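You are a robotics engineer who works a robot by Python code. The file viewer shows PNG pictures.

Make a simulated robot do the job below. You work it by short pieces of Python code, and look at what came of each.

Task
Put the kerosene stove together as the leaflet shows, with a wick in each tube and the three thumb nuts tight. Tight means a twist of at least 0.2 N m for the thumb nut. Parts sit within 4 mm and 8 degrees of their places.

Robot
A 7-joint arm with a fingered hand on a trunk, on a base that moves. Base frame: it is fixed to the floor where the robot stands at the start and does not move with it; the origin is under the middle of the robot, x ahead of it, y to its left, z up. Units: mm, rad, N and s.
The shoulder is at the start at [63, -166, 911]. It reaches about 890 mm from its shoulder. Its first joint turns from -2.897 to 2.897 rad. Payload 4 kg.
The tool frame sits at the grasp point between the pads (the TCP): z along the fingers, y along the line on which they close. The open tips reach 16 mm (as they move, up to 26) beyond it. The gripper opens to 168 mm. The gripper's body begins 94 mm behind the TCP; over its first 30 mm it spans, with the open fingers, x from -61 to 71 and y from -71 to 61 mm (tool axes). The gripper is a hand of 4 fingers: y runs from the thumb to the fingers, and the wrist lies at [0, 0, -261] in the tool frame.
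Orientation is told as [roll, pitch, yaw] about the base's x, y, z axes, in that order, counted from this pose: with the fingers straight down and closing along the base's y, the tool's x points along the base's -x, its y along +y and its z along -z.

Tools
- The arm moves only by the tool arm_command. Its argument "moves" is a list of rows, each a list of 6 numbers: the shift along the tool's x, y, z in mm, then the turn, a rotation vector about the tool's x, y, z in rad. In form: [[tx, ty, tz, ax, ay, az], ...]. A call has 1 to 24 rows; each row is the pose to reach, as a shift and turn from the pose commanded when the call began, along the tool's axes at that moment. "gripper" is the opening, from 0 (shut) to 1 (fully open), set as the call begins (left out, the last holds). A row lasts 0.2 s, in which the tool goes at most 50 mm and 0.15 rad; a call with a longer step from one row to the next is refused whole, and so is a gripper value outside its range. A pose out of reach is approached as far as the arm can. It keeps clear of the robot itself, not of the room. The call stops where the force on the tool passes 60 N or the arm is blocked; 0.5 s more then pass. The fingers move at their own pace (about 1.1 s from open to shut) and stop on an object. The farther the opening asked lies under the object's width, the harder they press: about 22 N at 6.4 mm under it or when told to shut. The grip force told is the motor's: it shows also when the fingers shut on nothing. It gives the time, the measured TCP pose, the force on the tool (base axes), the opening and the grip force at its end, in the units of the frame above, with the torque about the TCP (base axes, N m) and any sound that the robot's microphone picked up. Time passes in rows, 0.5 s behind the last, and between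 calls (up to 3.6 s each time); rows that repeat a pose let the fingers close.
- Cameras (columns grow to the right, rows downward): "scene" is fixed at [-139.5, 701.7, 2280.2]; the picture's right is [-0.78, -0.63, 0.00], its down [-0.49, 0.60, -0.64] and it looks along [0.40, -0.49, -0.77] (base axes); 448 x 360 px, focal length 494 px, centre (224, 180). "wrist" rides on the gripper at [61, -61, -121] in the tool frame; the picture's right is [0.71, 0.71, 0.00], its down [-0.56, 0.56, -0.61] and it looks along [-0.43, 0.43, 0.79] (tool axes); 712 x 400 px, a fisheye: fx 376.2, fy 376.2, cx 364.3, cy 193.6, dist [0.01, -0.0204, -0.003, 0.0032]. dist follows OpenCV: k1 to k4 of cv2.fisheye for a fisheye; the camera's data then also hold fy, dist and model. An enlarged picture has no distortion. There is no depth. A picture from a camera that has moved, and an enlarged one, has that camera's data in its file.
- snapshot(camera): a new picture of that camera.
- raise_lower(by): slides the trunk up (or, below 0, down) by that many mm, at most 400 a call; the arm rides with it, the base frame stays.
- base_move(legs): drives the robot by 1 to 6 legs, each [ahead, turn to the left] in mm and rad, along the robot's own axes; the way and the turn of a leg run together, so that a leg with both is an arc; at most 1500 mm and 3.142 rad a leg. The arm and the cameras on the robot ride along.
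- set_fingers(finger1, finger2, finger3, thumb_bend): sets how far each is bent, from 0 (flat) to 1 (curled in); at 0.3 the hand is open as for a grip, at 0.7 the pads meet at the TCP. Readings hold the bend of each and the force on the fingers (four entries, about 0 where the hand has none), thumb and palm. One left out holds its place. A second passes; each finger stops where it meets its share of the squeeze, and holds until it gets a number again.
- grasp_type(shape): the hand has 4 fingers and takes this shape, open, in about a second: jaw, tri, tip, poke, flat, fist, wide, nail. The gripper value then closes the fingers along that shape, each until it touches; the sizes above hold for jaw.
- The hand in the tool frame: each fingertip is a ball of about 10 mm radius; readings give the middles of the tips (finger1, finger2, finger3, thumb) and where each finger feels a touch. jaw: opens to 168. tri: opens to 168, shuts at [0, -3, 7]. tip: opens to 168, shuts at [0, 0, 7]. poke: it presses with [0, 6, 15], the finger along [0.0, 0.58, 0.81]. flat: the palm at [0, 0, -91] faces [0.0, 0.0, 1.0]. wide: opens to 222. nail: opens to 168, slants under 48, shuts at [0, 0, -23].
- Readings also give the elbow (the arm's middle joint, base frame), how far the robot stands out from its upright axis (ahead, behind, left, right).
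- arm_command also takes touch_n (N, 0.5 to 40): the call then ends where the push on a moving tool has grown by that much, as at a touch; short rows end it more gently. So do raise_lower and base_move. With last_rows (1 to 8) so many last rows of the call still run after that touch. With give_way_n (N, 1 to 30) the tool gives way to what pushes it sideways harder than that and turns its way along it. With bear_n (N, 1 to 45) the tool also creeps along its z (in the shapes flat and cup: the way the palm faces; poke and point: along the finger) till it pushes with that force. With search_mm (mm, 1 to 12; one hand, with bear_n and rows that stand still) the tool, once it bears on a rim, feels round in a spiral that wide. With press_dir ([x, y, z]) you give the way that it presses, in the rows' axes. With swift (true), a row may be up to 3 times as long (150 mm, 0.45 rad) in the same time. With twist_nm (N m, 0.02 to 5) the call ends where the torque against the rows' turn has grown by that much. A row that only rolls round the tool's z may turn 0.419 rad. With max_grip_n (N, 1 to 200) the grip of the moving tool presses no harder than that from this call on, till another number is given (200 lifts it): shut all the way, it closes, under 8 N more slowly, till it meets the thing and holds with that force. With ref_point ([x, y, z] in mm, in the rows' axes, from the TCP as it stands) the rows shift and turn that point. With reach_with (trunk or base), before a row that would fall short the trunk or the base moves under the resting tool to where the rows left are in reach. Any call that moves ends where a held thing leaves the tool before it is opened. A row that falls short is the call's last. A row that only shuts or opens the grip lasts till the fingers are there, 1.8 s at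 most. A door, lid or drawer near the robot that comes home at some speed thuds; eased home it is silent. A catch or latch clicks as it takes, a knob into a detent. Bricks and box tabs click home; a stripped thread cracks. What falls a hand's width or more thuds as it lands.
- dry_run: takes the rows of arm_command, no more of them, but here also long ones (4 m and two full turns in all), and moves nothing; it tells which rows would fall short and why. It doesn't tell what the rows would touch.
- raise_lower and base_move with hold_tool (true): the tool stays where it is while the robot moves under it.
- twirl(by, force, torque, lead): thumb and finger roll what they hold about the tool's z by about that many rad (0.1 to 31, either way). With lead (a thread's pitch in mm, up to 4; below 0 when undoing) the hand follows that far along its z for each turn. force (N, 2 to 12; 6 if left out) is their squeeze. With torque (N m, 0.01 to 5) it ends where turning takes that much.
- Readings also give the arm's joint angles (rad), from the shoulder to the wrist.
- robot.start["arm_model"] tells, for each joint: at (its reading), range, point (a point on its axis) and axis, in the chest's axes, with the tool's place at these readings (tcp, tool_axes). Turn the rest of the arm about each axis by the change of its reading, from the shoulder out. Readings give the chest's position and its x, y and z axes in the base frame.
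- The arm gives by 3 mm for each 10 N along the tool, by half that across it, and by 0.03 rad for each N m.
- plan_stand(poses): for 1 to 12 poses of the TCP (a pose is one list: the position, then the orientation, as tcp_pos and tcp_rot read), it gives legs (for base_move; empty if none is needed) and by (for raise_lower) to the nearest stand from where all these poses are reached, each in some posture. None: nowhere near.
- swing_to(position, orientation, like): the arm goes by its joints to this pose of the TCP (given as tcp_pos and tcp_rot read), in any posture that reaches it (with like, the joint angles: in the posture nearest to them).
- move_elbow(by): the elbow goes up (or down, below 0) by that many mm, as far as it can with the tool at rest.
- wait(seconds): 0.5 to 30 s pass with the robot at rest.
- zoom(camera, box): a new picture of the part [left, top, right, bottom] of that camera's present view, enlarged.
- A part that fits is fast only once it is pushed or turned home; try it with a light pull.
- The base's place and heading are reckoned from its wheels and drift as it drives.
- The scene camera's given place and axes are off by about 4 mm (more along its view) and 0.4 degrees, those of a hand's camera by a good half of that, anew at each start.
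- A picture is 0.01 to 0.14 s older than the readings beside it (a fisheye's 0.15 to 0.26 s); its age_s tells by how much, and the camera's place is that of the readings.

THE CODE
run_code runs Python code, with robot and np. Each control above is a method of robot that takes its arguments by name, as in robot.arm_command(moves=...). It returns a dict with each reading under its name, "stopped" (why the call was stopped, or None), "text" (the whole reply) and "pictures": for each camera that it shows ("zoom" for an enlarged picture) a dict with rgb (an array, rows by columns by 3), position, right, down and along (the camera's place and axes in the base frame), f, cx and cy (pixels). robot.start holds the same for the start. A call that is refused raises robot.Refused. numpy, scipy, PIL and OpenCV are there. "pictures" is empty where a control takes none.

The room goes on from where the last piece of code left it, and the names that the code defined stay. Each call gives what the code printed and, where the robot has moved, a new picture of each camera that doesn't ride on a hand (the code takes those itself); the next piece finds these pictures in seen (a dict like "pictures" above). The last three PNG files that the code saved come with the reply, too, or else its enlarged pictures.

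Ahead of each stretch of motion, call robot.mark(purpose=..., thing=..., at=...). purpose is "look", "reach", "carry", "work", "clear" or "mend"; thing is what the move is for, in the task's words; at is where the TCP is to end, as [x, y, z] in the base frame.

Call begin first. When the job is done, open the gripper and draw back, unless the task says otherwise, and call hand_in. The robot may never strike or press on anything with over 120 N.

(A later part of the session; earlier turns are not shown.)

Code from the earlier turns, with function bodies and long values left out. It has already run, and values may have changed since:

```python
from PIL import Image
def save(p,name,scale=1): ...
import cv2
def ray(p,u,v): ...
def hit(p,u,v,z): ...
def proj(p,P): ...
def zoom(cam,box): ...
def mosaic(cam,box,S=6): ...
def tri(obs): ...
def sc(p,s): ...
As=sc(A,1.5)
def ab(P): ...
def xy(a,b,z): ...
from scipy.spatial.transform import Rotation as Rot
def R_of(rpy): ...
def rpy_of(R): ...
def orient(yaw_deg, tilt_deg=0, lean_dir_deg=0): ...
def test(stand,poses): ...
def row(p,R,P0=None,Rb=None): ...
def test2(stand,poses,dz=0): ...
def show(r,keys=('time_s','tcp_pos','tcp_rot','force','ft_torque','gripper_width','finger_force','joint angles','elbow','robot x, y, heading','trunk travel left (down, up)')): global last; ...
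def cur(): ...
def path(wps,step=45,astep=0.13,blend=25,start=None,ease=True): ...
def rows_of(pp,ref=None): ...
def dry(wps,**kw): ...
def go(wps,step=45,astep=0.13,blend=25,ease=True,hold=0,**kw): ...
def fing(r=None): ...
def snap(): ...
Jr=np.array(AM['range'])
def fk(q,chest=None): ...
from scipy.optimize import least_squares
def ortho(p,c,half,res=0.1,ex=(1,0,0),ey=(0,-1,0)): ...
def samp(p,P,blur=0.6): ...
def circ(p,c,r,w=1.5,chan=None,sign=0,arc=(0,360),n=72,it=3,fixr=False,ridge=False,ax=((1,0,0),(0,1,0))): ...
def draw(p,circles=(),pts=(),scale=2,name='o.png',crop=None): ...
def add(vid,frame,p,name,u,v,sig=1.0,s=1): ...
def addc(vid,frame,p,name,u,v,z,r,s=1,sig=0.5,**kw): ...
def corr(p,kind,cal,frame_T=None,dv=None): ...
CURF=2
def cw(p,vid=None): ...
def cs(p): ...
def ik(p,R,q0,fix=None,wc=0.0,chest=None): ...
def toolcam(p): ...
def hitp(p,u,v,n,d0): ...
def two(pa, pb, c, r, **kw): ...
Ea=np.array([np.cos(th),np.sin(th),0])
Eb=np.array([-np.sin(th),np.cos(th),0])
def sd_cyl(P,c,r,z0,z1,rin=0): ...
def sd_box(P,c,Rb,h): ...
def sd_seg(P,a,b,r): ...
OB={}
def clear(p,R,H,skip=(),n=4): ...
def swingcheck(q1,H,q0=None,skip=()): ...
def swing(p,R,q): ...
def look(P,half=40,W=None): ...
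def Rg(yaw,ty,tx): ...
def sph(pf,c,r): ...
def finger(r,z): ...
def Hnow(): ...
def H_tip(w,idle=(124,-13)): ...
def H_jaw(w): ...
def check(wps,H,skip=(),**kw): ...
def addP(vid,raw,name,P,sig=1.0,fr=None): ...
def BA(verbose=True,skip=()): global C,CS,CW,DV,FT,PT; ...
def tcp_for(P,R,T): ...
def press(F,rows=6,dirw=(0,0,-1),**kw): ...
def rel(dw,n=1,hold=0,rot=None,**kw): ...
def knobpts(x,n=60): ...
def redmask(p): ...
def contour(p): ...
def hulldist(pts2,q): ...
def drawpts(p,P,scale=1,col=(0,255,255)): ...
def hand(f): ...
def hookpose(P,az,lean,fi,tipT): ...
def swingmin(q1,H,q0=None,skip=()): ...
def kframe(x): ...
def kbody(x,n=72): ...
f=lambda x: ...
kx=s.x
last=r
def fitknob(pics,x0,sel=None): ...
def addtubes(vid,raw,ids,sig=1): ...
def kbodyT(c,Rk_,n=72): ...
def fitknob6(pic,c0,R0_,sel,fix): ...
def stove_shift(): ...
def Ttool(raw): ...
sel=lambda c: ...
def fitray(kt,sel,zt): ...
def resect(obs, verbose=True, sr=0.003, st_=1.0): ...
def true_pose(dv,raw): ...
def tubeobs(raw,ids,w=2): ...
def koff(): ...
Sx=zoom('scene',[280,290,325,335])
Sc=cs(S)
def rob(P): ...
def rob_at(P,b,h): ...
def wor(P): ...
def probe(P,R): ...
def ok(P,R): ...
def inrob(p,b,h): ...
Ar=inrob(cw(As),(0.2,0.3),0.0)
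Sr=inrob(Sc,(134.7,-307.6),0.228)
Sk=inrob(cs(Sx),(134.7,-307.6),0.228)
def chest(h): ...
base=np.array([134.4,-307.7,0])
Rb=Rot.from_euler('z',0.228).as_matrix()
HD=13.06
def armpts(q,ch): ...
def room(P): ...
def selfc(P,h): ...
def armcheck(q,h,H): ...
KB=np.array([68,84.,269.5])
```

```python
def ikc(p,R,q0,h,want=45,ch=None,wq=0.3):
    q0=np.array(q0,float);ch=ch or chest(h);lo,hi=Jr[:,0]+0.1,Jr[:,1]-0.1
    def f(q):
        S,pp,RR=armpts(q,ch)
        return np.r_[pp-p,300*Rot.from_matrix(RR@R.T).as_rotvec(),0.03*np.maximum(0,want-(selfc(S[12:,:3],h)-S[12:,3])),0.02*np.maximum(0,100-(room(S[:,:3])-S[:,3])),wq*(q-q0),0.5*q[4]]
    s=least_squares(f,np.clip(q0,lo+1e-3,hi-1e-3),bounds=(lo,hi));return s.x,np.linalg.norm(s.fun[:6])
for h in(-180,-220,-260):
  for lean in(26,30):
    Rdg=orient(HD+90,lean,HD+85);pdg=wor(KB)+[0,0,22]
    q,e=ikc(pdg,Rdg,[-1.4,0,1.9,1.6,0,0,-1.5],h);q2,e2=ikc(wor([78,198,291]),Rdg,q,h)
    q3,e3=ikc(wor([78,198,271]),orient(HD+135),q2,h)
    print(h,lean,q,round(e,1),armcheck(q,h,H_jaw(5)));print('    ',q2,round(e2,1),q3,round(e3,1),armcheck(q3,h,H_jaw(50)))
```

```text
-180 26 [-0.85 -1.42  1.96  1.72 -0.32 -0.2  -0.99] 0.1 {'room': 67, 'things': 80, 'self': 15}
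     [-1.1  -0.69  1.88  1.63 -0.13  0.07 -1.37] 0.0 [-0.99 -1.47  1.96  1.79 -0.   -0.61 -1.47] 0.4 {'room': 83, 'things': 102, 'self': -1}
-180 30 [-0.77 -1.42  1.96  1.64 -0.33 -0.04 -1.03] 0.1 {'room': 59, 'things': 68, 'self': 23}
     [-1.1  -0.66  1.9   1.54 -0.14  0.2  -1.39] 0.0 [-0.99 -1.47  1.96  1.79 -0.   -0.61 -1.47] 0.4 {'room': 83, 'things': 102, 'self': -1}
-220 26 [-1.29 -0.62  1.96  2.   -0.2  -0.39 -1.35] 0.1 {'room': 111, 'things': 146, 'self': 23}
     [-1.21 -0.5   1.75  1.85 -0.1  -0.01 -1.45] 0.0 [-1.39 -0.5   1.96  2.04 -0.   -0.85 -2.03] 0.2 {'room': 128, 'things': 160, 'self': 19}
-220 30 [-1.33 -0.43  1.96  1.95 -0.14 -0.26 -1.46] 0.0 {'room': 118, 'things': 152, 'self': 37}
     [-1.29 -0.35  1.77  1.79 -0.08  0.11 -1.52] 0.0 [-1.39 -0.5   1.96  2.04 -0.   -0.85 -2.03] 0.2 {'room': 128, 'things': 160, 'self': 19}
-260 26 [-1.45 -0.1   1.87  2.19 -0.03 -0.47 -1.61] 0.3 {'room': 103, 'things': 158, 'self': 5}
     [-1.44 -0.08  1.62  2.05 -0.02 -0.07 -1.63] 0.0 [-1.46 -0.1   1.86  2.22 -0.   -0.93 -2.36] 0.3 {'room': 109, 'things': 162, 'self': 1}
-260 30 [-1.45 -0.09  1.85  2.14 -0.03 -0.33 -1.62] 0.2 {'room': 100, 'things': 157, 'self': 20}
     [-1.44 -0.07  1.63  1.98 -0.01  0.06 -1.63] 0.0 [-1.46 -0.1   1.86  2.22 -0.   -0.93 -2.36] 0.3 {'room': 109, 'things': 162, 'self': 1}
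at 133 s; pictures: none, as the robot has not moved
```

```python
def swingsim(q0,q1,h,H,n=11,verbose=False):
    L=[];P=[]
    for s in np.linspace(0,1,n):
        q=np.array(q0)+s*(np.array(q1)-np.array(q0));c=armcheck(q,h,H);L.append(list(c.values()));P.append(fk(q,chest(h))[0])
        if verbose:print(rob(P[-1]).round(0),c)
    P=np.array(P);dev=sd_seg(P,P[0],P[-1],0).max();print('min room/things/self',np.min(L,0),'off line',round(dev),'sink',round(min(P[0,2],P[-1,2])-P[:,2].min()),'end',rob(P[-1]).round(0))
p,R=cur();pU=np.array([470,-130,1030.]);RU=orient(HD+10)
qU,e=ik(pU,RU,last['joint angles'],fix={0:1.0},wc=0.1);print(qU)
Hj=H_jaw(20)
pA=wor([150,480,1000]);RA=orient(HD+90)
qA,e=ikc(pA,RA,[-1.2,-0.3,0,2,0,1,-1.4],0);print(qA,e)
swingsim(qU,qA,0,Hj,verbose=True)
Rdg=orient(HD+90,30,HD+85);pdg=wor(KB)+[0,0,22]
qD,e=ikc(pdg,Rdg,[-1.33,-0.43,1.96,1.95,-0.14,-0.26,-1.46],-220)
pB=pdg-Rdg[:,2]*60+Rb@np.array([0,70,10.]);qB,e=ikc(pB,Rdg,qD,-220,wq=1);print(qB,e,rob(pB))
swingsim(qA,qB,-220,Hj,verbose=True)
```

```text
[ 1.   -1.83  0.02  1.92 -0.    1.2  -0.92]
[-1.16 -0.33  0.08  1.96 -0.    1.1  -1.64] 0.0001449766127608405
[ 367.   97. 1029.] {'room': 157, 'things': 83, 'self': 180}
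[ 379.  134. 1026.] {'room': 180, 'things': 67, 'self': 190}
[ 385.  176. 1024.] {'room': 197, 'things': 63, 'self': 195}
[ 383.  220. 1021.] {'room': 192, 'things': 71, 'self': 194}
[ 373.  266. 1018.] {'room': 190, 'things': 102, 'self': 194}
[ 355.  312. 1015.] {'room': 190, 'things': 114, 'self': 196}
[ 328.  356. 1012.] {'room': 192, 'things': 117, 'self': 193}
[ 293.  396. 1009.] {'room': 196, 'things': 119, 'self': 174}
[ 251.  431. 1006.] {'room': 203, 'things': 139, 'self': 152}
[ 203.  459. 1003.] {'room': 214, 'things': 173, 'self': 128}
[ 150.  480. 1000.] {'room': 230, 'things': 198, 'self': 101}
min room/things/self [157  63 101] off line 95 sink 0 end [ 150.  480. 1000.]
[-1.29 -0.39  1.56  2.09 -0.1   0.01 -1.49] 0.0025604562833775983 [ 70.62 183.89 353.46]
[150. 480. 780.] {'room': 92, 'things': 127, 'self': 101}
[140. 486. 727.] {'room': 77, 'things': 125, 'self': 118}
[130. 484. 673.] {'room': 81, 'things': 126, 'self': 138}
[118. 473. 619.] {'room': 59, 'things': 136, 'self': 158}
[107. 453. 567.] {'room': 68, 'things': 137, 'self': 178}
[ 97. 424. 518.] {'room': 79, 'things': 139, 'self': 192}
[ 88. 388. 472.] {'room': 92, 'things': 140, 'self': 166}
[ 80. 345. 433.] {'room': 102, 'things': 142, 'self': 141}
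[ 75. 296. 399.] {'room': 106, 'things': 143, 'self': 124}
[ 71. 242. 372.] {'room': 110, 'things': 145, 'self': 116}
[ 71. 184. 353.] {'room': 112, 'things': 147, 'self': 84}
min room/things/self [ 59 125  84] off line 105 sink 0 end [ 71. 184. 353.]
at 133 s; pictures: none, as the robot has not moved
```

```python
robot.mark(purpose='mend',thing='knob (fell on the base)',at=[float(x) for x in pdg.round()])
p,R=cur();c_=clear(p,R,hand([(94,7)]*4));print(c_)
assert c_[0][0]>12
r=robot.grasp_type(shape='jaw');show(r);fing()
wps=[(p+[3,5,70],R),(pU,RU)];check(wps,hand([(94,7)]*4))
r=go(wps,gripper=0.08);fing()
swingsim(last['joint angles'],qA,0,Hj)
r=swing(pA,RA,qA)
r=robot.raise_lower(by=-220);show(r)
```

```text
[(30.5, 'postB'), (32.0, 'postC'), (53.1, 'burner'), (60.6, 'bowl')]
stopped: None | time_s=134.1 tcp_pos=[455.6, -162.8, 918.0] tcp_rot=[0.001, -0.164, 0.247] force=[-0.4, 0.0, 0.0] ft_torque=[0.0, -0.02, 0.0] gripper_width=167.2 finger_force=0.0 joint angles=[1.052, -2.021, 0.04, 2.363, 0.166, 0.637, -0.728] elbow=[321.4, -373.3, 1361.6] robot x, y, heading=[134.2, -309.6, 0.23] trunk travel left (down, up)=[-585.0, 5.0]
{'gripper_width': 167.2, 'finger_force': 0.0, 'shape': 'jaw', 'bend': [0.31, 0.32, 0.29, 0.3], 'finger forces': [0.0, 0.0, 0.1, 0.1, 0.0, 0.1], 'fingertips': [[91.0, 0.5, 7.8], [0.3, 88.9, 8.9], [-95.1, -0.1, 6.3], [0.0, -89.8, 7.7]]}
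[('postB', (29.6, [456.0, -162.0, 935.0]))]
stopped: None | time_s=135.7 tcp_pos=[468.8, -130.3, 1029.8] tcp_rot=[0.002, 0.002, 0.398] force=[-1.0, -0.5, -0.5] ft_torque=[-0.01, 0.01, -0.02] gripper_width=67.5 finger_force=0.0 joint angles=[0.927, -1.763, -0.023, 1.977, -0.005, 1.187, -0.901] elbow=[335.0, -373.9, 1362.8] robot x, y, heading=[134.2, -309.6, 0.23] trunk travel left (down, up)=[-585.0, 5.0]
{'gripper_width': 67.5, 'finger_force': 0.0, 'shape': 'jaw', 'bend': [0.52, 0.53, 0.53, 0.55], 'finger forces': [0.0, 0.0, 0.0, 0.1, 0.0, 0.0], 'fingertips': [[48.5, -0.6, 7.4], [0.0, 44.3, 6.9], [-46.0, -0.8, 7.2], [-0.3, -39.7, 6.2]]}
min room/things/self [164  62 101] off line 92 sink 0 end [ 150.  480. 1000.]
stopped: None | time_s=139.6 tcp_pos=[171.9, 193.6, 999.1] tcp_rot=[0.002, -0.001, 1.797] force=[0.4, 0.0, 0.0] ft_torque=[0.01, 0.01, 0.0] gripper_width=12.5 finger_force=0.1 joint angles=[-1.14, -0.367, 0.084, 1.96, -0.005, 1.098, -1.63] elbow=[216.5, -74.6, 1356.3] robot x, y, heading=[134.2, -309.6, 0.23] trunk travel left (down, up)=[-585.0, 5.0]
stopped: None | time_s=142.8 tcp_pos=[171.3, 194.3, 779.7] tcp_rot=[0.002, -0.001, 1.796] force=[-0.6, -0.3, 0.5] ft_torque=[0.0, -0.01, 0.01] gripper_width=12.5 finger_force=0.1 joint angles=[-1.134, -0.374, 0.086, 1.962, -0.005, 1.091, -1.627] elbow=[215.8, -74.9, 1142.0] robot x, y, heading=[134.2, -309.6, 0.23] trunk travel left (down, up)=[-365.0, 225.0]
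at 143 s; pictures: scene
```

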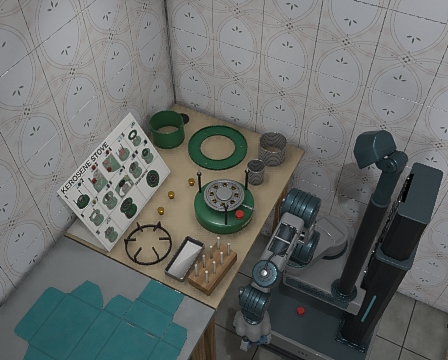

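```python
swingsim(last['joint angles'],qB,-220,Hj)
r=swing(pB,Rdg,qB);fing()
W=snap();save(W,'w.png',2)
V12=dict(W=W,knob=look(wor(KB),45,W));draw(cw(V12['knob']),pts=[wor(KB)],scale=1,name='a.png');
```

```text
min room/things/self [ 59 124  84] off line 104 sink 0 end [ 71. 184. 353.]
stopped: None | time_s=145.9 tcp_pos=[162.5, -112.5, 353.4] tcp_rot=[0.048, 0.519, 1.817] force=[-0.1, -0.1, 0.5] ft_torque=[0.01, 0.02, 0.02] gripper_width=12.5 finger_force=0.0 joint angles=[-1.255, -0.459, 1.555, 2.087, -0.11, 0.009, -1.459] elbow=[113.0, 117.6, 847.1] robot x, y, heading=[134.2, -309.6, 0.23] trunk travel left (down, up)=[-365.0, 225.0]
{'gripper_width': 12.5, 'finger_force': 0.0, 'shape': 'jaw', 'bend': [0.67, 0.67, 0.67, 0.67], 'finger forces': [0.1, 0.1, 0.1, 0.0, 0.0, 0.1], 'fingertips': [[16.1, -0.6, 6.8], [-0.4, 16.4, 7.1], [-16.0, -0.5, 7.0], [0.2, -15.8, 6.7]]}
at 146 s; pictures: scene, w.png, a.png
```

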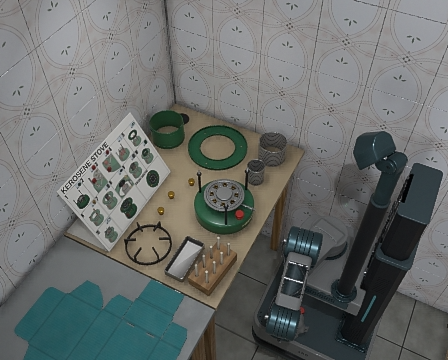

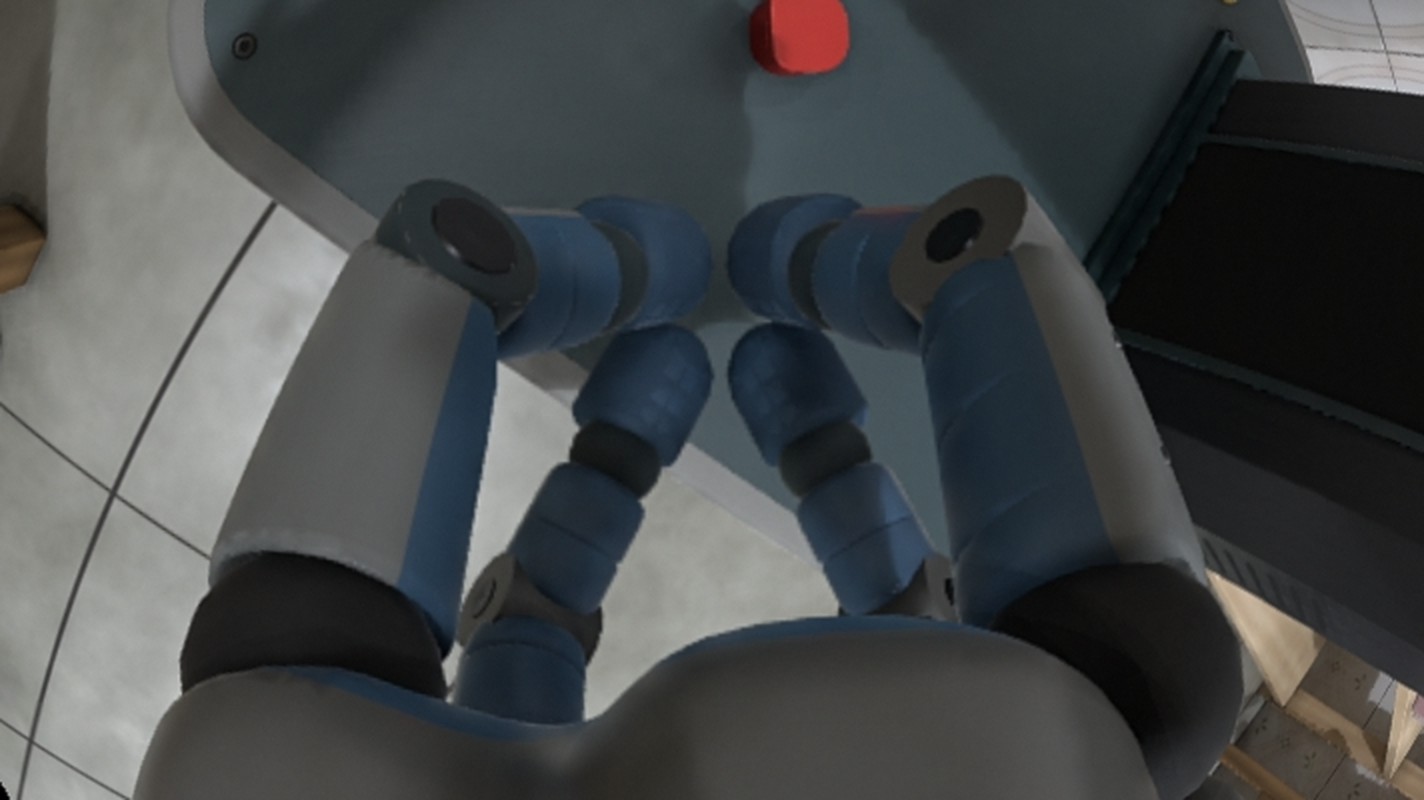

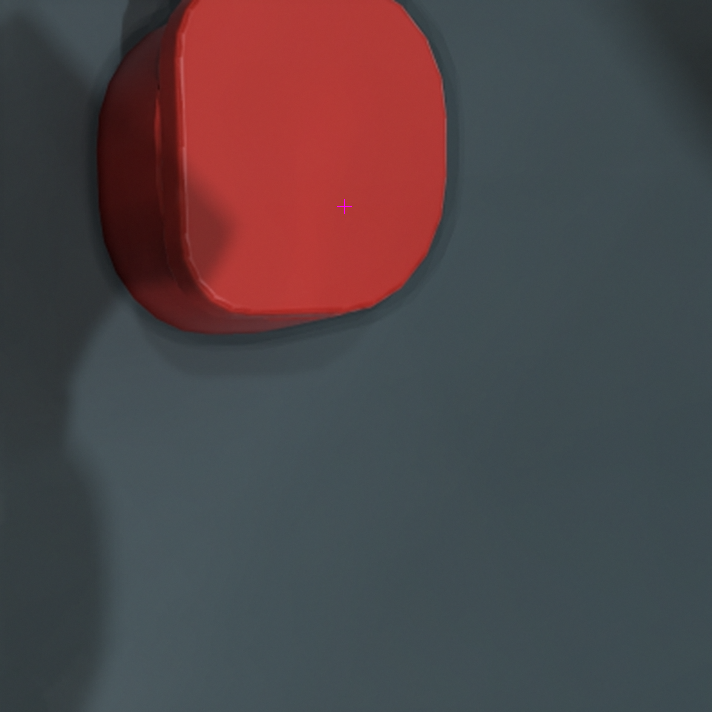

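```python
pk=cw(V12['knob']);KBw=hit(pk,315,148,269.5);print(rob(KBw),[rob(hit(pk,u,v,269.5)).round(1) for u,v in[(178,100),(186,230),(447,150),(290,315)]])
cT=np.array([-23.5,0,16.3])
tg=KBw+Rb@np.array([0,-3.5,0])-Rdg@cT
wps=[(tg+Rb@np.array([0,20,28.]),Rdg),(tg+[0,0,12],Rdg)];dry(wps+[(tg+[0,0,-4],Rdg)],step=15)
r=go(wps,step=22,blend=10);print(cur()[0]-tg)
r=go([(tg+[0,0,-5],Rdg)],step=3.5,blend=0,ease=False,touch_n=2.5);fing()
p,R=cur()
if 'touch' in r:print([rob(p+R@np.array(t)) for t in r['touch'] if t])
z=zoom('wrist',[270,70,450,250]);save(z,'a.png')
```

```text
[ 73.42  82.66 269.5 ] [array([ 85.7,  89.4, 269.5]), array([ 78.1,  96.5, 269.5]), array([ 63.5,  73.2, 269.5]), array([ 65.8,  94.4, 269.5])]
11 rows every row is in reach

stopped: None | time_s=147.7 tcp_pos=[190.4, -225.8, 308.4] tcp_rot=[0.057, 0.521, 1.81] force=[-0.6, 0.5, -0.5] ft_torque=[-0.01, 0.01, 0.02] gripper_width=12.5 finger_force=0.1 joint angles=[-1.286, -0.494, 1.95, 2.039, -0.164, -0.339, -1.452] elbow=[105.7, 83.5, 751.8] robot x, y, heading=[134.2, -309.6, 0.23] trunk travel left (down, up)=[-365.0, 225.0]
[-1.36 -0.09 13.08]
stopped: stopped in row 6: the force on the tool changed by as much as was asked; the commanded pose now lies on the row's line, as far along as the tool got | time_s=149.7 tcp_pos=[191.5, -226.3, 290.7] tcp_rot=[0.045, 0.526, 1.801] force=[-0.3, 0.4, 1.6] ft_torque=[0.0, 0.02, 0.02] gripper_width=12.8 finger_force=0.1 joint angles=[-1.295, -0.492, 1.997, 1.96, -0.157, -0.302, -1.431] elbow=[105.0, 76.0, 736.7] robot x, y, heading=[134.2, -309.6, 0.23] trunk travel left (down, up)=[-364.0, 226.0]
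stopped in row 6: the force on the tool changed by as much as was asked; the commanded pose now lies on the row's line, as far along as the tool got
{'gripper_width': 12.8, 'finger_force': 0.1, 'shape': 'jaw', 'bend': [0.67, 0.67, 0.68, 0.67], 'finger forces': [0.0, 0.0, 1.5, 0.1, 0.1, 0.0], 'fingertips': [[16.1, -0.6, 6.8], [-0.4, 16.4, 7.1], [-15.1, -0.1, 6.4], [0.2, -15.8, 6.7]], 'touch': [None, None, [-14.3, -5.8, 17.5], None]}
[array([ 79.02,  69.86, 268.18])]
at 150 s; pictures: scene, a.png
```

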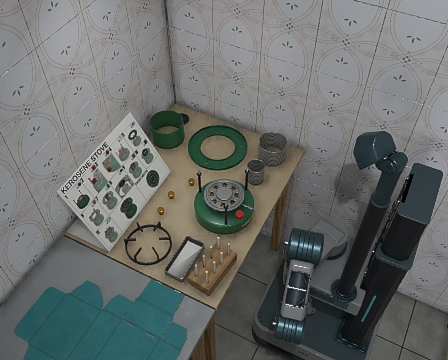

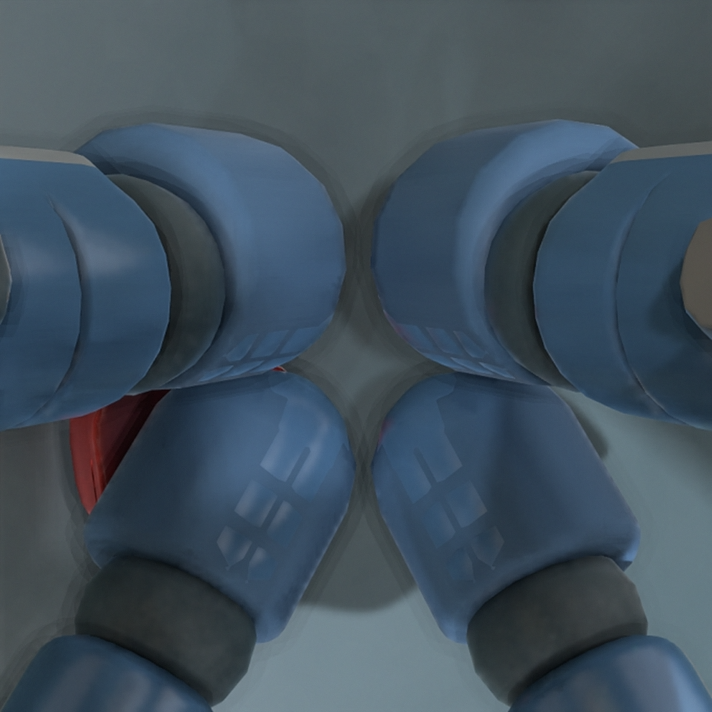

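```python
import inspect
W=snap();save(W,'w.png',1.5)
print(last['text'])
print(KBw,rob(KBw),base,CURF)
z=look(KBw,60,W);save(z,'z.png',1.3)
S=robot.snapshot(camera='scene')['pictures']['scene'];save(S,'s.png',2)
```

```text
time_s: 149.7
tcp_pos: [191.5, -226.3, 290.7]
tcp_rot: [0.045, 0.526, 1.801]
force: [-0.3, 0.4, 1.6]
ft_torque: [0.0, 0.02, 0.02]
gripper_width: 12.8
finger_force: 0.1
shape: jaw
bend: [0.67, 0.67, 0.68, 0.67]
finger forces: [0.0, 0.0, 1.5, 0.1, 0.1, 0.0]
fingertips: [[16.1, -0.6, 6.8], [-0.4, 16.4, 7.1], [-15.1, -0.1, 6.4], [0.2, -15.8, 6.7]]
touch: [-, -, [-14.3, -5.8, 17.5], -]
joint angles: [-1.295, -0.492, 1.997, 1.96, -0.157, -0.302, -1.431]
elbow: [105.0, 76.0, 736.7]
joints allow a turn about the tool's z of: [5.236, -1.92]
trunk travel left (down, up): [-364.0, 226.0]
robot x, y, heading: [134.2, -309.6, 0.23]
stands out: [255.0, 262.0, 454.0, 267.0]
chest position: [134.8, -306.9, 879.8]
chest axes: [[0.9741, 0.226, 0.0001], [-0.226, 0.9741, -0.0002], [-0.0001, 0.0002, 1.0]]
stops so far: 1
stopped in row 6: the force on the tool changed by as much as was asked; the commanded pose now lies on the row's line, as far along as the tool got
[ 187.24 -210.58  269.5 ] [ 73.42  82.66 269.5 ] [ 134.4 -307.7    0. ] 2
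at 150 s; pictures: w.png, z.png, s.png
```

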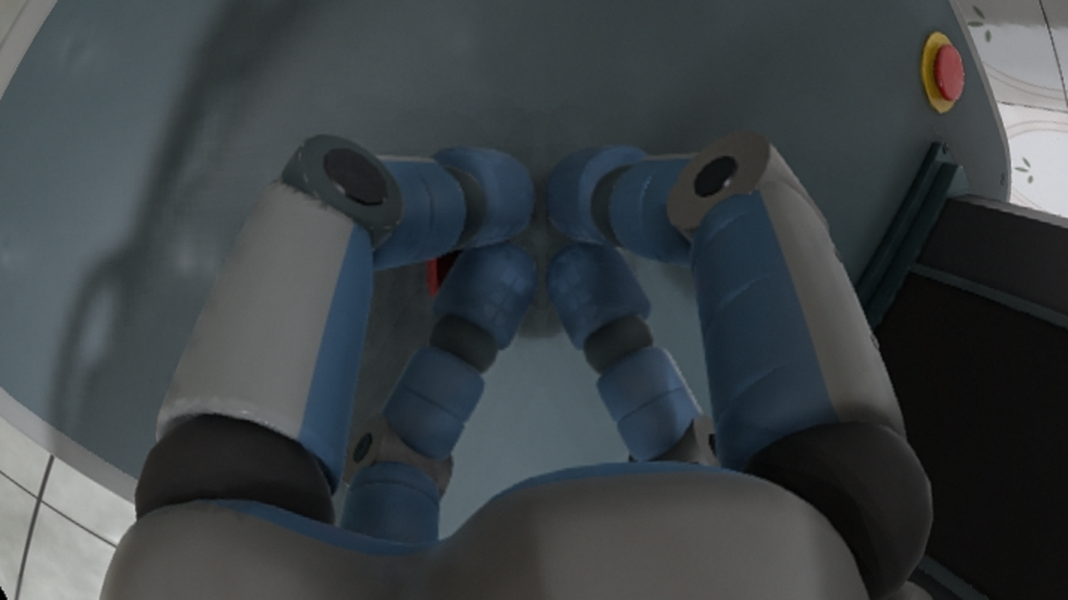

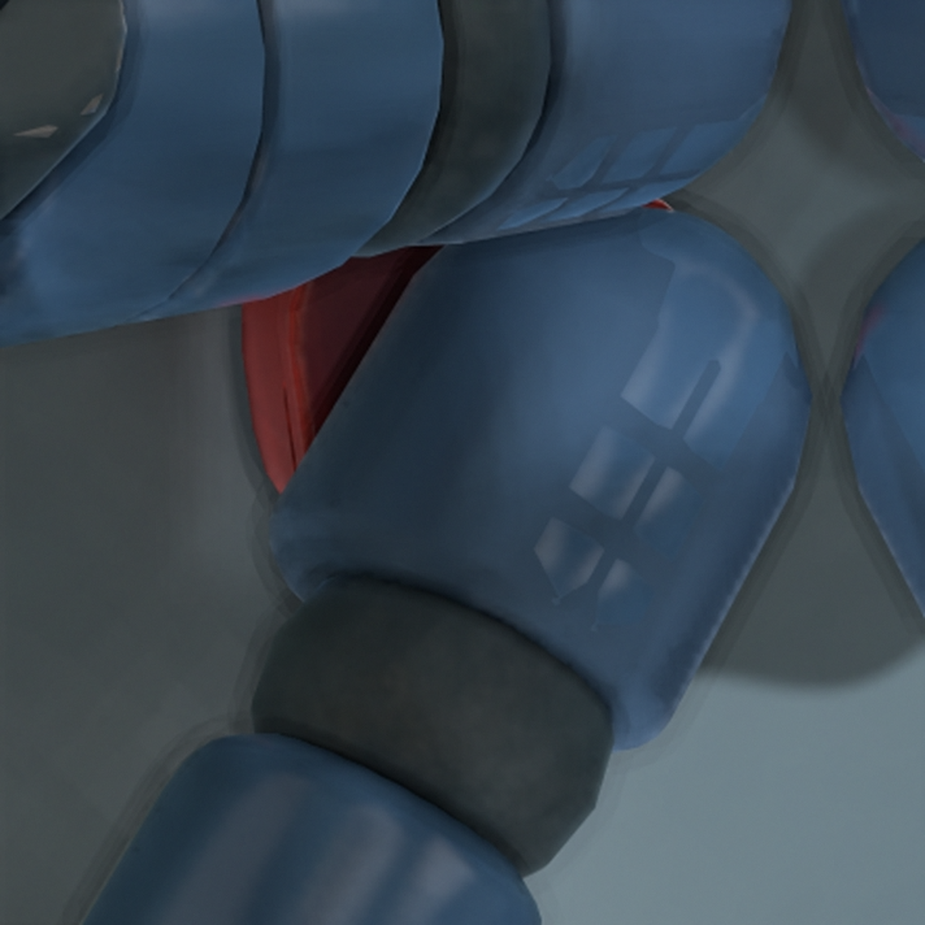

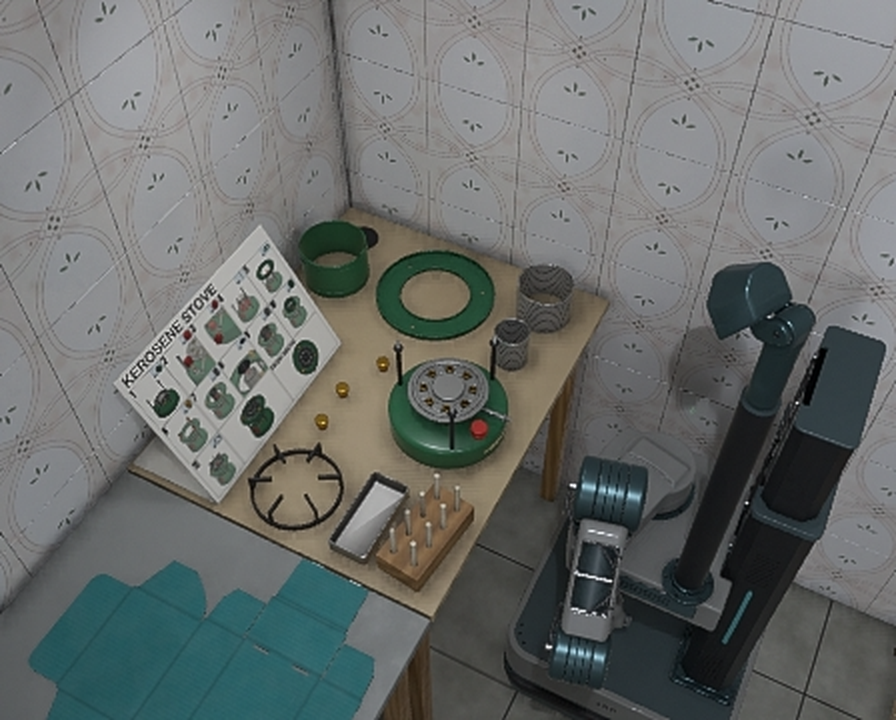

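```python
p,R=cur()
f3=np.array(last['fingertips'][2]);tc=np.array([-14.3,-5.8,17.5])
print('f3 rob',rob(p+R@f3),'touch rob',rob(p+R@tc),'normal rob',Rb.T@R@((tc-f3)/np.linalg.norm(tc-f3)))
for i in range(4): print(i,rob(p+R@np.array(last['fingertips'][i])))
zc=cw(z)
for nm,u in dict(e1=(300,285),e2=(297,350),e3=(308,455),top=(660,203),o1=(243,308),o2=(250,400),o3=(280,490)).items():
    print(nm,rob(hit(zc,u[0]/1.3,u[1]/1.3,269.5)).round(1),rob(hit(zc,u[0]/1.3,u[1]/1.3,250)).round(1))
print(rob(zc['position']))
print(kx)
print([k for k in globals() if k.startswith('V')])
```

```text
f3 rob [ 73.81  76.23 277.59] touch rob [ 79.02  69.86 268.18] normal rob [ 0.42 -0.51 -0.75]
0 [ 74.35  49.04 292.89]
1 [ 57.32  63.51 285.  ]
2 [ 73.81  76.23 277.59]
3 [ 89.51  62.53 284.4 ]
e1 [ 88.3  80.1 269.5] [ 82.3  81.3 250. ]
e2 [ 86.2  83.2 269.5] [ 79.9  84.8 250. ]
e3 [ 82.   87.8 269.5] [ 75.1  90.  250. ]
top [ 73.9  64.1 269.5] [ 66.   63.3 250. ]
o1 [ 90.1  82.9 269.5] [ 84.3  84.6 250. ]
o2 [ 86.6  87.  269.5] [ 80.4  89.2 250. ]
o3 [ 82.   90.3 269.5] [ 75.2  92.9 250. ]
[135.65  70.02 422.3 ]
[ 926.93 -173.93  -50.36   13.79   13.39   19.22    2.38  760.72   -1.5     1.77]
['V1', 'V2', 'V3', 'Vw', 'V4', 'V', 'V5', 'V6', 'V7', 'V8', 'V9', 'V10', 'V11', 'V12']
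at 150 s; pictures: none, as the robot has not moved
```

```python
p,R=cur()
dfull=Rb@np.array([3,118,0.])
dry([(p+dfull,R)])
robot.mark(purpose='mend',thing='knob',at=[float(x) for x in p+dfull])
dn=[float(x) for x in R.T@np.array([0,0,-1.])]
r=rel(dfull*40/118,n=8,bear_n=3,press_dir=dn);fing();print(r['text'].split('\n')[-1])
W=snap();save(W,'w.png',1.5)
p,R=cur();f3w=p+R@np.array(last['fingertips'][2]);print(rob(f3w))
z=look(f3w+[0,0,-8],60,W);save(z,'z.png',1.0)
```

```text
4 rows every row is in reach

stopped: None | time_s=151.8 tcp_pos=[181.6, -187.1, 290.6] tcp_rot=[0.045, 0.526, 1.801] force=[-0.1, -0.4, -0.3] ft_torque=[0.0, 0.0, 0.0] gripper_width=12.7 finger_force=0.1 joint angles=[-1.265, -0.487, 1.908, 1.923, -0.134, -0.175, -1.438] elbow=[110.0, 87.0, 757.2] robot x, y, heading=[134.2, -309.6, 0.23] trunk travel left (down, up)=[-364.0, 226.0]
{'gripper_width': 12.7, 'finger_force': 0.1, 'shape': 'jaw', 'bend': [0.67, 0.67, 0.64, 0.67], 'finger forces': [0.0, 0.0, 0.1, 0.1, 0.1, 0.0], 'fingertips': [[16.1, -0.6, 6.8], [-0.4, 16.4, 7.1], [-20.1, -0.2, 8.7], [0.2, -15.8, 6.7]]}
stops so far: 1
[ 73.02 119.82 272.98]
at 152 s; pictures: scene, w.png, z.png
```

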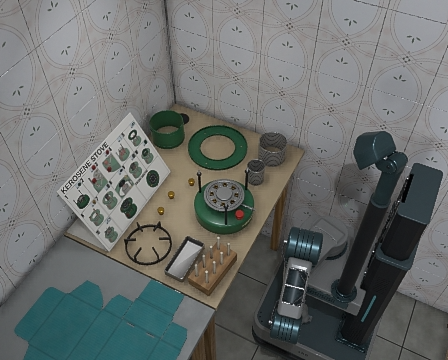

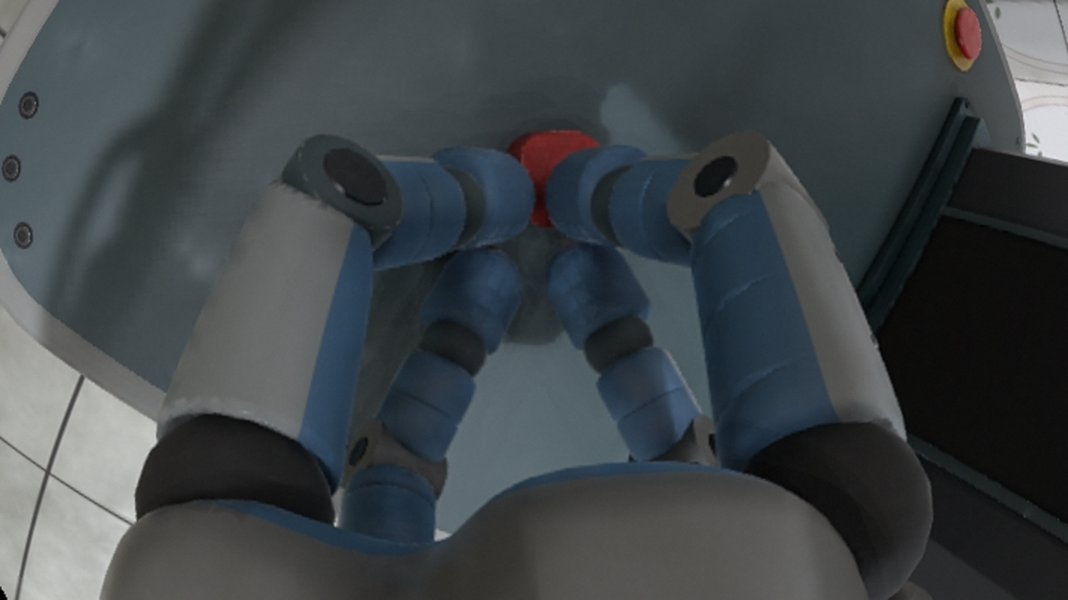

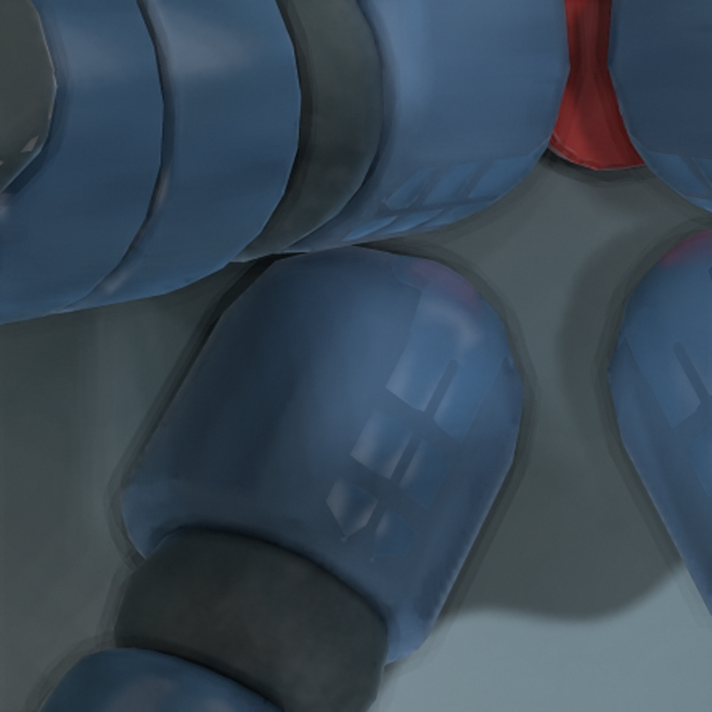

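```python
z=zoom('wrist',[320,70,420,170]);save(z,'z.png',1.3);zc=cw(z)
print(last['text'])
from scipy import ndimage as ni
o=ortho if 'ortho' in globals() else None
m=(zc['rgb'][...,0].astype(int)-zc['rgb'][...,2]>35)
ys,xs=np.nonzero(m);
for zz in (269.5,260,250):
    P=np.array([rob(hit(zc,u,v,zz)) for u,v in zip(xs[::40],ys[::40])]);print(zz,P.min(0).round(1),P.max(0).round(1))
```

```text
time_s: 151.8
tcp_pos: [181.6, -187.1, 290.6]
tcp_rot: [0.045, 0.526, 1.801]
force: [-0.1, -0.4, -0.3]
ft_torque: [0.0, 0.0, 0.0]
gripper_width: 12.7
finger_force: 0.1
shape: jaw
bend: [0.67, 0.67, 0.64, 0.67]
finger forces: [0.0, 0.0, 0.1, 0.1, 0.1, 0.0]
fingertips: [[16.1, -0.6, 6.8], [-0.4, 16.4, 7.1], [-20.1, -0.2, 8.7], [0.2, -15.8, 6.7]]
joint angles: [-1.265, -0.487, 1.908, 1.923, -0.134, -0.175, -1.438]
elbow: [110.0, 87.0, 757.2]
joints allow a turn about the tool's z of: [5.061, -1.745]
trunk travel left (down, up): [-364.0, 226.0]
robot x, y, heading: [134.2, -309.6, 0.23]
stands out: [255.0, 262.0, 465.0, 267.0]
chest position: [134.8, -306.9, 879.8]
chest axes: [[0.9741, 0.226, 0.0001], [-0.226, 0.9741, -0.0002], [-0.0002, 0.0002, 1.0]]
stops so far: 1
269.5 [ 67.1  67.1 269.5] [ 91.9  98.2 269.5]
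260 [ 62.8  64.3 260. ] [ 89.1  97.3 260. ]
250 [ 58.3  61.3 250. ] [ 86.2  96.3 250. ]
at 152 s; pictures: z.png
```

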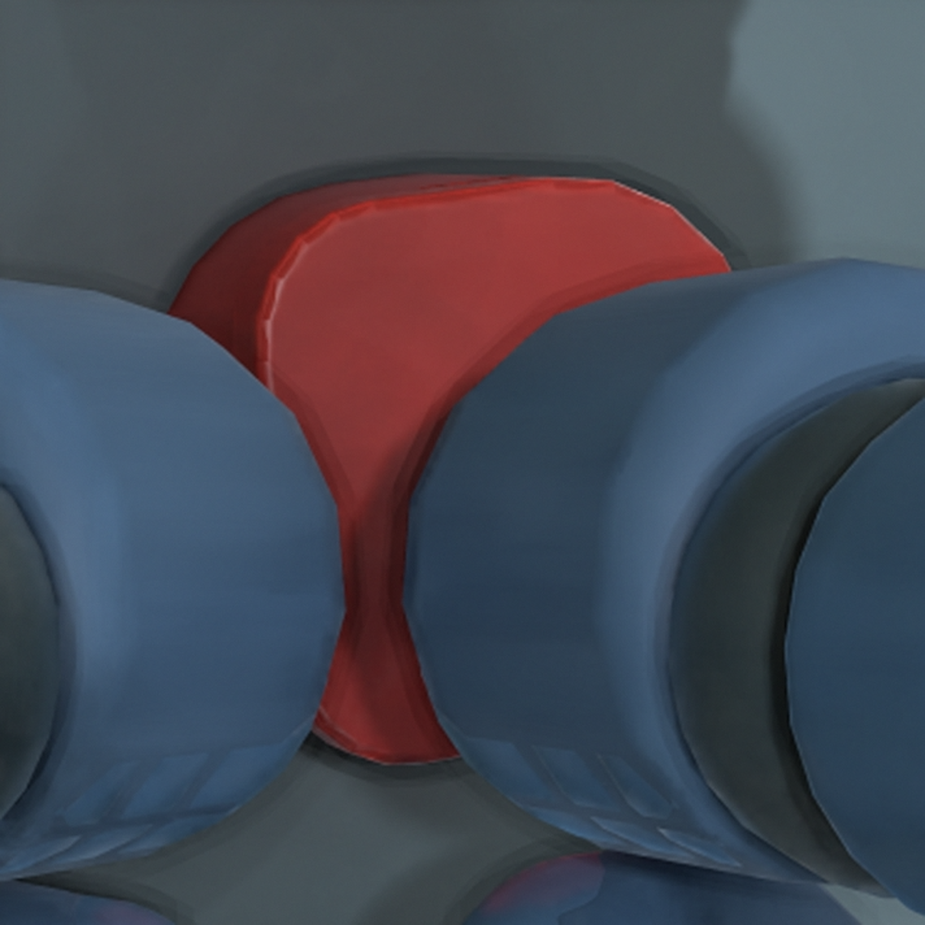

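```python
print(Jr)
K=wor([76,83,269.5])
def dr(p,R,via=None):
    rr=rows_of(([via] if via else [])+[(p,R)])
    return robot.dry_run(moves=rr)['text'].split('fingertips')[0].strip()
p,R=cur()
for dz in (5,10,15,20): print(dz,dr(p-[0,0,dz],R)[:200])
for ld in (90,60,30):
  for lean in (0,10,15,20,25):
    print(ld,lean,dr(K+[0,0,12],orient(HD+90,lean,HD+ld))[:330])
```

```text
[[-2.86  2.86]
 [-2.36  2.36]
 [-1.47  2.06]
 [ 0.03  2.57]
 [-1.47  1.47]
 [-2.01  2.01]
 [-3.    3.  ]]
5 every row is in reach
10 every row is in reach
15 would fall short: row 1 (row 1: the arm would meet the robot's body; short by 7.0 mm and 0.0 rad; no clear posture reaches the last pose from here; it does with the base -200.0 mm ahead and 0.0 to the
20 would fall short: row 1 (row 1: the arm would meet the robot's body; short by 11.0 mm and 0.0 rad; no clear posture reaches the last pose from here; it does with the base -200.0 mm ahead and 0.0 to th
90 0 would fall short: row 1 (row 1: joint 3 at its end (1 is at the shoulder); short by 11.0 mm and 0.244 rad; no clear posture reaches the last pose from here; it does with the base -200.0 mm ahead and 0.0 to the left; it does with the tool turned by [-0.262, -0.052, 0.0] rad about the base axes; with reach_with the robot looks for
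90 10 would fall short: row 1 (row 1: the arm would meet the robot's body; short by 6.0 mm and 0.087 rad; no clear posture reaches the last pose from here; it does with the base -200.0 mm ahead and 0.0 to the left; it does with the tool turned by [-0.14, -0.227, 0.035] rad about the base axes; with reach_with the robot looks for a pla
90 15 every row is in reach
90 20 every row is in reach
90 25 every row is in reach
60 0 would fall short: row 1 (row 1: joint 3 at its end (1 is at the shoulder); short by 11.0 mm and 0.244 rad; no clear posture reaches the last pose from here; it does with the base -200.0 mm ahead and 0.0 to the left; it does with the tool turned by [-0.262, -0.052, 0.0] rad about the base axes; with reach_with the robot looks for
60 10 would fall short: row 1 (row 1: joint 3 at its end (1 is at the shoulder); short by 4.0 mm and 0.07 rad; no clear posture reaches the last pose from here; it does with the base -100.0 mm ahead and 0.0 to the left; it does with the tool turned by [-0.14, -0.227, 0.052] rad about the base axes; with reach_with the robot looks for 
60 15 every row is in reach
60 20 every row is in reach
60 25 every row is in reach
30 0 would fall short: row 1 (row 1: joint 3 at its end (1 is at the shoulder); short by 11.0 mm and 0.244 rad; no clear posture reaches the last pose from here; it does with the base -200.0 mm ahead and 0.0 to the left; it does with the tool turned by [-0.262, -0.052, 0.0] rad about the base axes; with reach_with the robot looks for
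30 10 would fall short: row 1 (row 1: joint 3 at its end (1 is at the shoulder); short by 6.0 mm and 0.105 rad; no clear posture reaches the last pose from here; it does with the base -100.0 mm ahead and 0.0 to the left; it does with the tool turned by [-0.14, -0.227, 0.052] rad about the base axes; with reach_with the robot looks for
30 15 every row is in reach
30 20 every row is in reach
30 25 every row is in reach
at 152 s; pictures: scene
```

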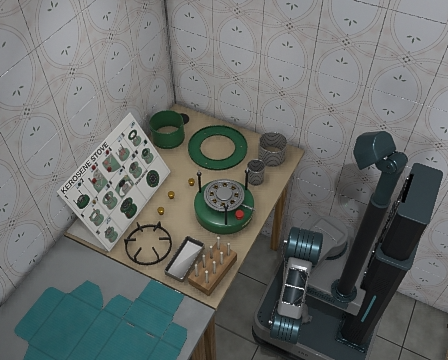

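```python
ex=Rb@np.array([0,-1,0.]);ey=Rb@np.array([-1,0,0.])
def gridim(pic,c,half=25,res=0.06):
    im=ortho(pic,wor(c),half,res,ex,ey).copy();n=im.shape[0]
    for g in range(-half,half+1,5):
        k=int((g+half)/res)
        if 0<=k<n:
            im[k,::6]=(255,255,0);im[::6,k]=(255,255,0)
            cv2.putText(im,str(int(c[1]-g)),(k+2,14),0,0.45,(255,255,255),1);cv2.putText(im,str(int(c[0]-g)),(2,k-2),0,0.45,(255,255,255),1)
    return im
A=gridim(zc,[75,80,269.5])
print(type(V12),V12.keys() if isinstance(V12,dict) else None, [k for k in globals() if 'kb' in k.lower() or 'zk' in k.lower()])
Image.fromarray(A).save('a.png')
```

```text
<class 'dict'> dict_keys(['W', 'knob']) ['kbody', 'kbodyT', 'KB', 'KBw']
at 152 s; pictures: a.png
```

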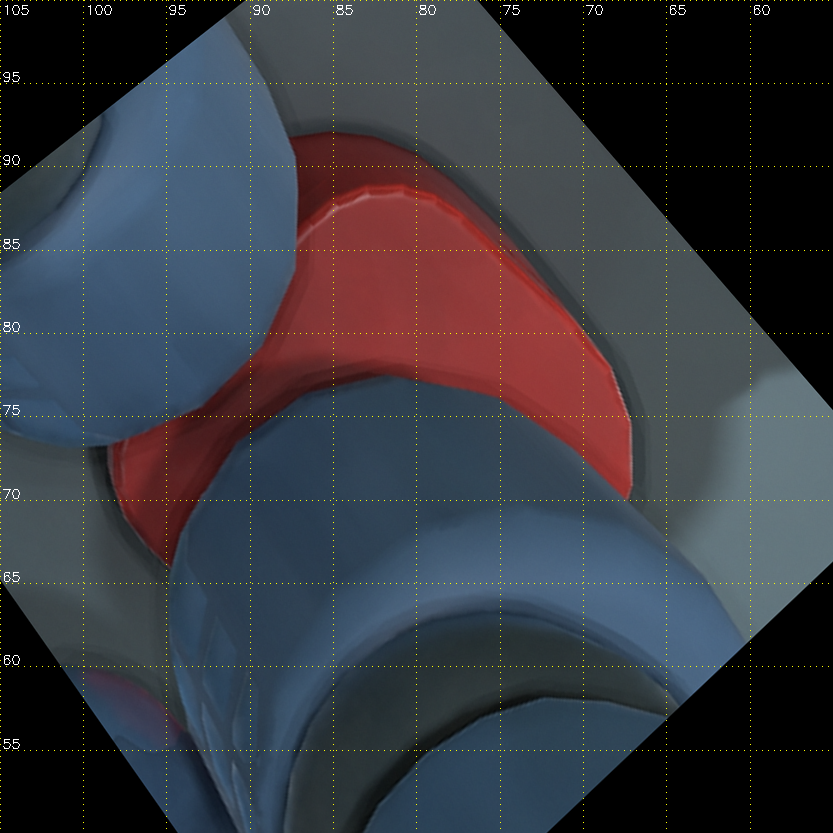

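```python
K=wor([73.0,82.7,269.5])
for yw in (47,137):
 for ld in (47,70,90,110,137):
  res=[]
  for lean in (11,12,13,14,15,17):
    Rk=orient(HD+yw,lean,HD+ld);ok=None
    if 'every row' not in dr(K+[0,0,14],Rk): res.append((lean,None));continue
    lo,hi=-2,14
    for it in range(4):
        mid=(lo+hi)/2
        if 'every row' in dr(K+[0,0,mid],Rk,(K+[0,0,14],Rk)):hi=mid
        else:lo=mid
    res.append((lean,269.5+hi))
    if sum(x[1] is not None for x in res)>=2:break
  print(yw,ld,res)
```

```text
47 47 [(11, None), (12, None), (13, 281.5), (14, 280.5)]
47 70 [(11, None), (12, None), (13, 281.5), (14, 280.5)]
47 90 [(11, None), (12, None), (13, None), (14, 281.5), (15, 278.5)]
47 110 [(11, None), (12, None), (13, None), (14, None), (15, 281.5), (17, 277.5)]
47 137 [(11, None), (12, None), (13, None), (14, None), (15, None), (17, 280.5)]
137 47 [(11, None), (12, None), (13, None), (14, None), (15, 274.5), (17, 273.5)]
137 70 [(11, None), (12, None), (13, 281.5), (14, 280.5)]
137 90 [(11, None), (12, None), (13, None), (14, 281.5), (15, 278.5)]
137 110 [(11, None), (12, None), (13, None), (14, 281.5), (15, 276.5)]
137 137 [(11, None), (12, None), (13, None), (14, None), (15, None), (17, 281.5)]
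at 152 s; pictures: scene
```

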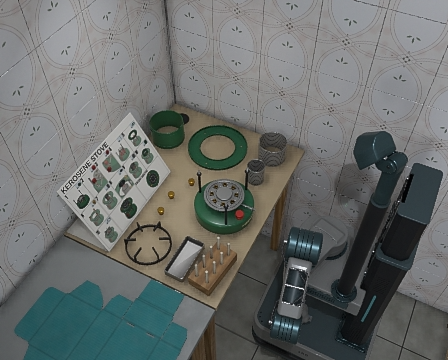

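```python
k12=cw(V12['knob']);print(rob(k12['position']),rob(zc['position']))
ims=[]
for zt in (269.5,264):
    ims.append(np.hstack([gridim(k12,[75,80,zt],res=0.08),gridim(zc,[75,80,zt],res=0.08)]))
Image.fromarray(np.vstack(ims)).save('a.png')
```

```text
[133.75 187.79 482.88] [136.18 112.5  421.49]
at 152 s; pictures: a.png
```

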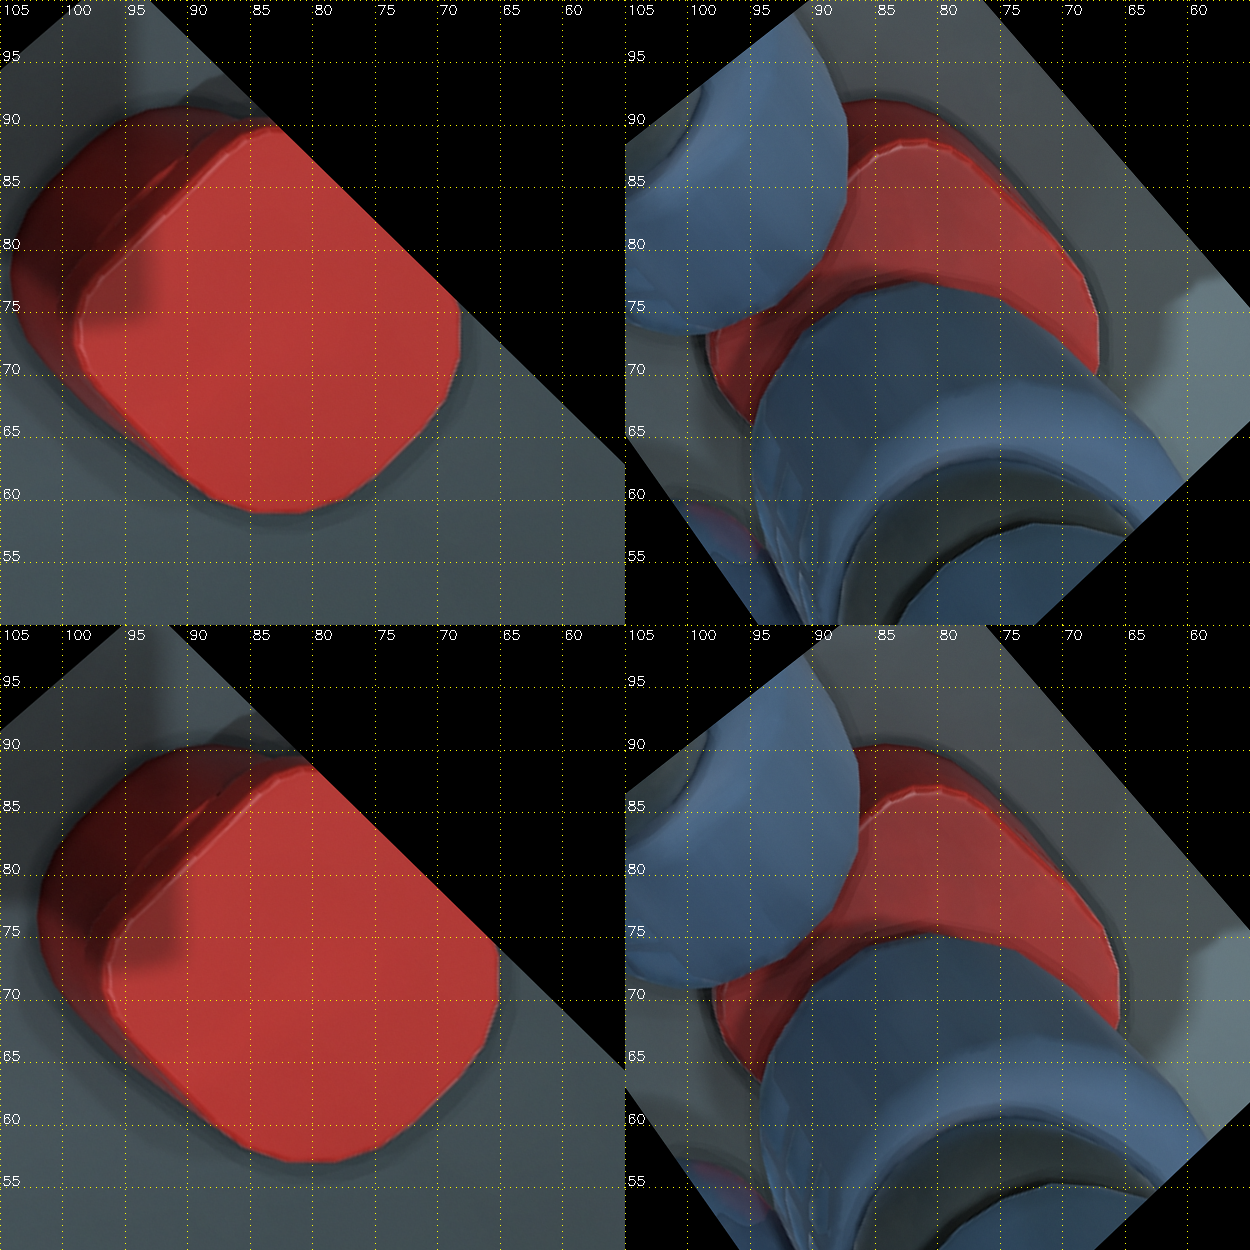

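```python
p,R=cur()
K=wor([73.0,82.5,268.5])
Rk=orient(HD+137,15.5,HD+47)
ph=K+[0,0,28]-Rk[:,2]*[1,1,0]*6.5
wps=[(p+[0,0,12],R),(ph,Rk)]
dry(wps)
print(Rk[:,2],rob(ph))
robot.mark(purpose='mend',thing='knob',at=[float(x) for x in ph])
r=go(wps,step=25,astep=0.13,blend=10,gripper=0.27);fing()
W=snap();save(W,'w.png',1.5)
z=look(K,50,W);zc=cw(z);Image.fromarray(gridim(zc,[75,80,268.5])).save('a.png')
```

```text
9 rows every row is in reach

[-0.13 -0.23 -0.96] [ 74.18  83.77 296.5 ]
stopped: None | time_s=154.7 tcp_pos=[189.7, -209.4, 296.3] tcp_rot=[0.271, 0.001, 2.626] force=[0.0, -0.6, 0.1] ft_torque=[0.01, -0.02, 0.02] gripper_width=44.0 finger_force=0.0 joint angles=[-1.052, -0.499, 2.059, 2.114, -0.26, -0.808, -2.625] elbow=[195.2, 73.9, 724.8] robot x, y, heading=[134.2, -309.6, 0.23] trunk travel left (down, up)=[-364.0, 226.0]
{'gripper_width': 44.0, 'finger_force': 0.0, 'shape': 'jaw', 'bend': [0.59, 0.59, 0.59, 0.59], 'finger forces': [0.1, 0.1, 0.0, 0.0, 0.0, 0.1], 'fingertips': [[32.3, -0.3, 6.7], [-0.2, 32.1, 6.7], [-32.3, -0.2, 7.3], [-0.4, -32.9, 6.6]]}
at 155 s; pictures: scene, w.png, a.png
```

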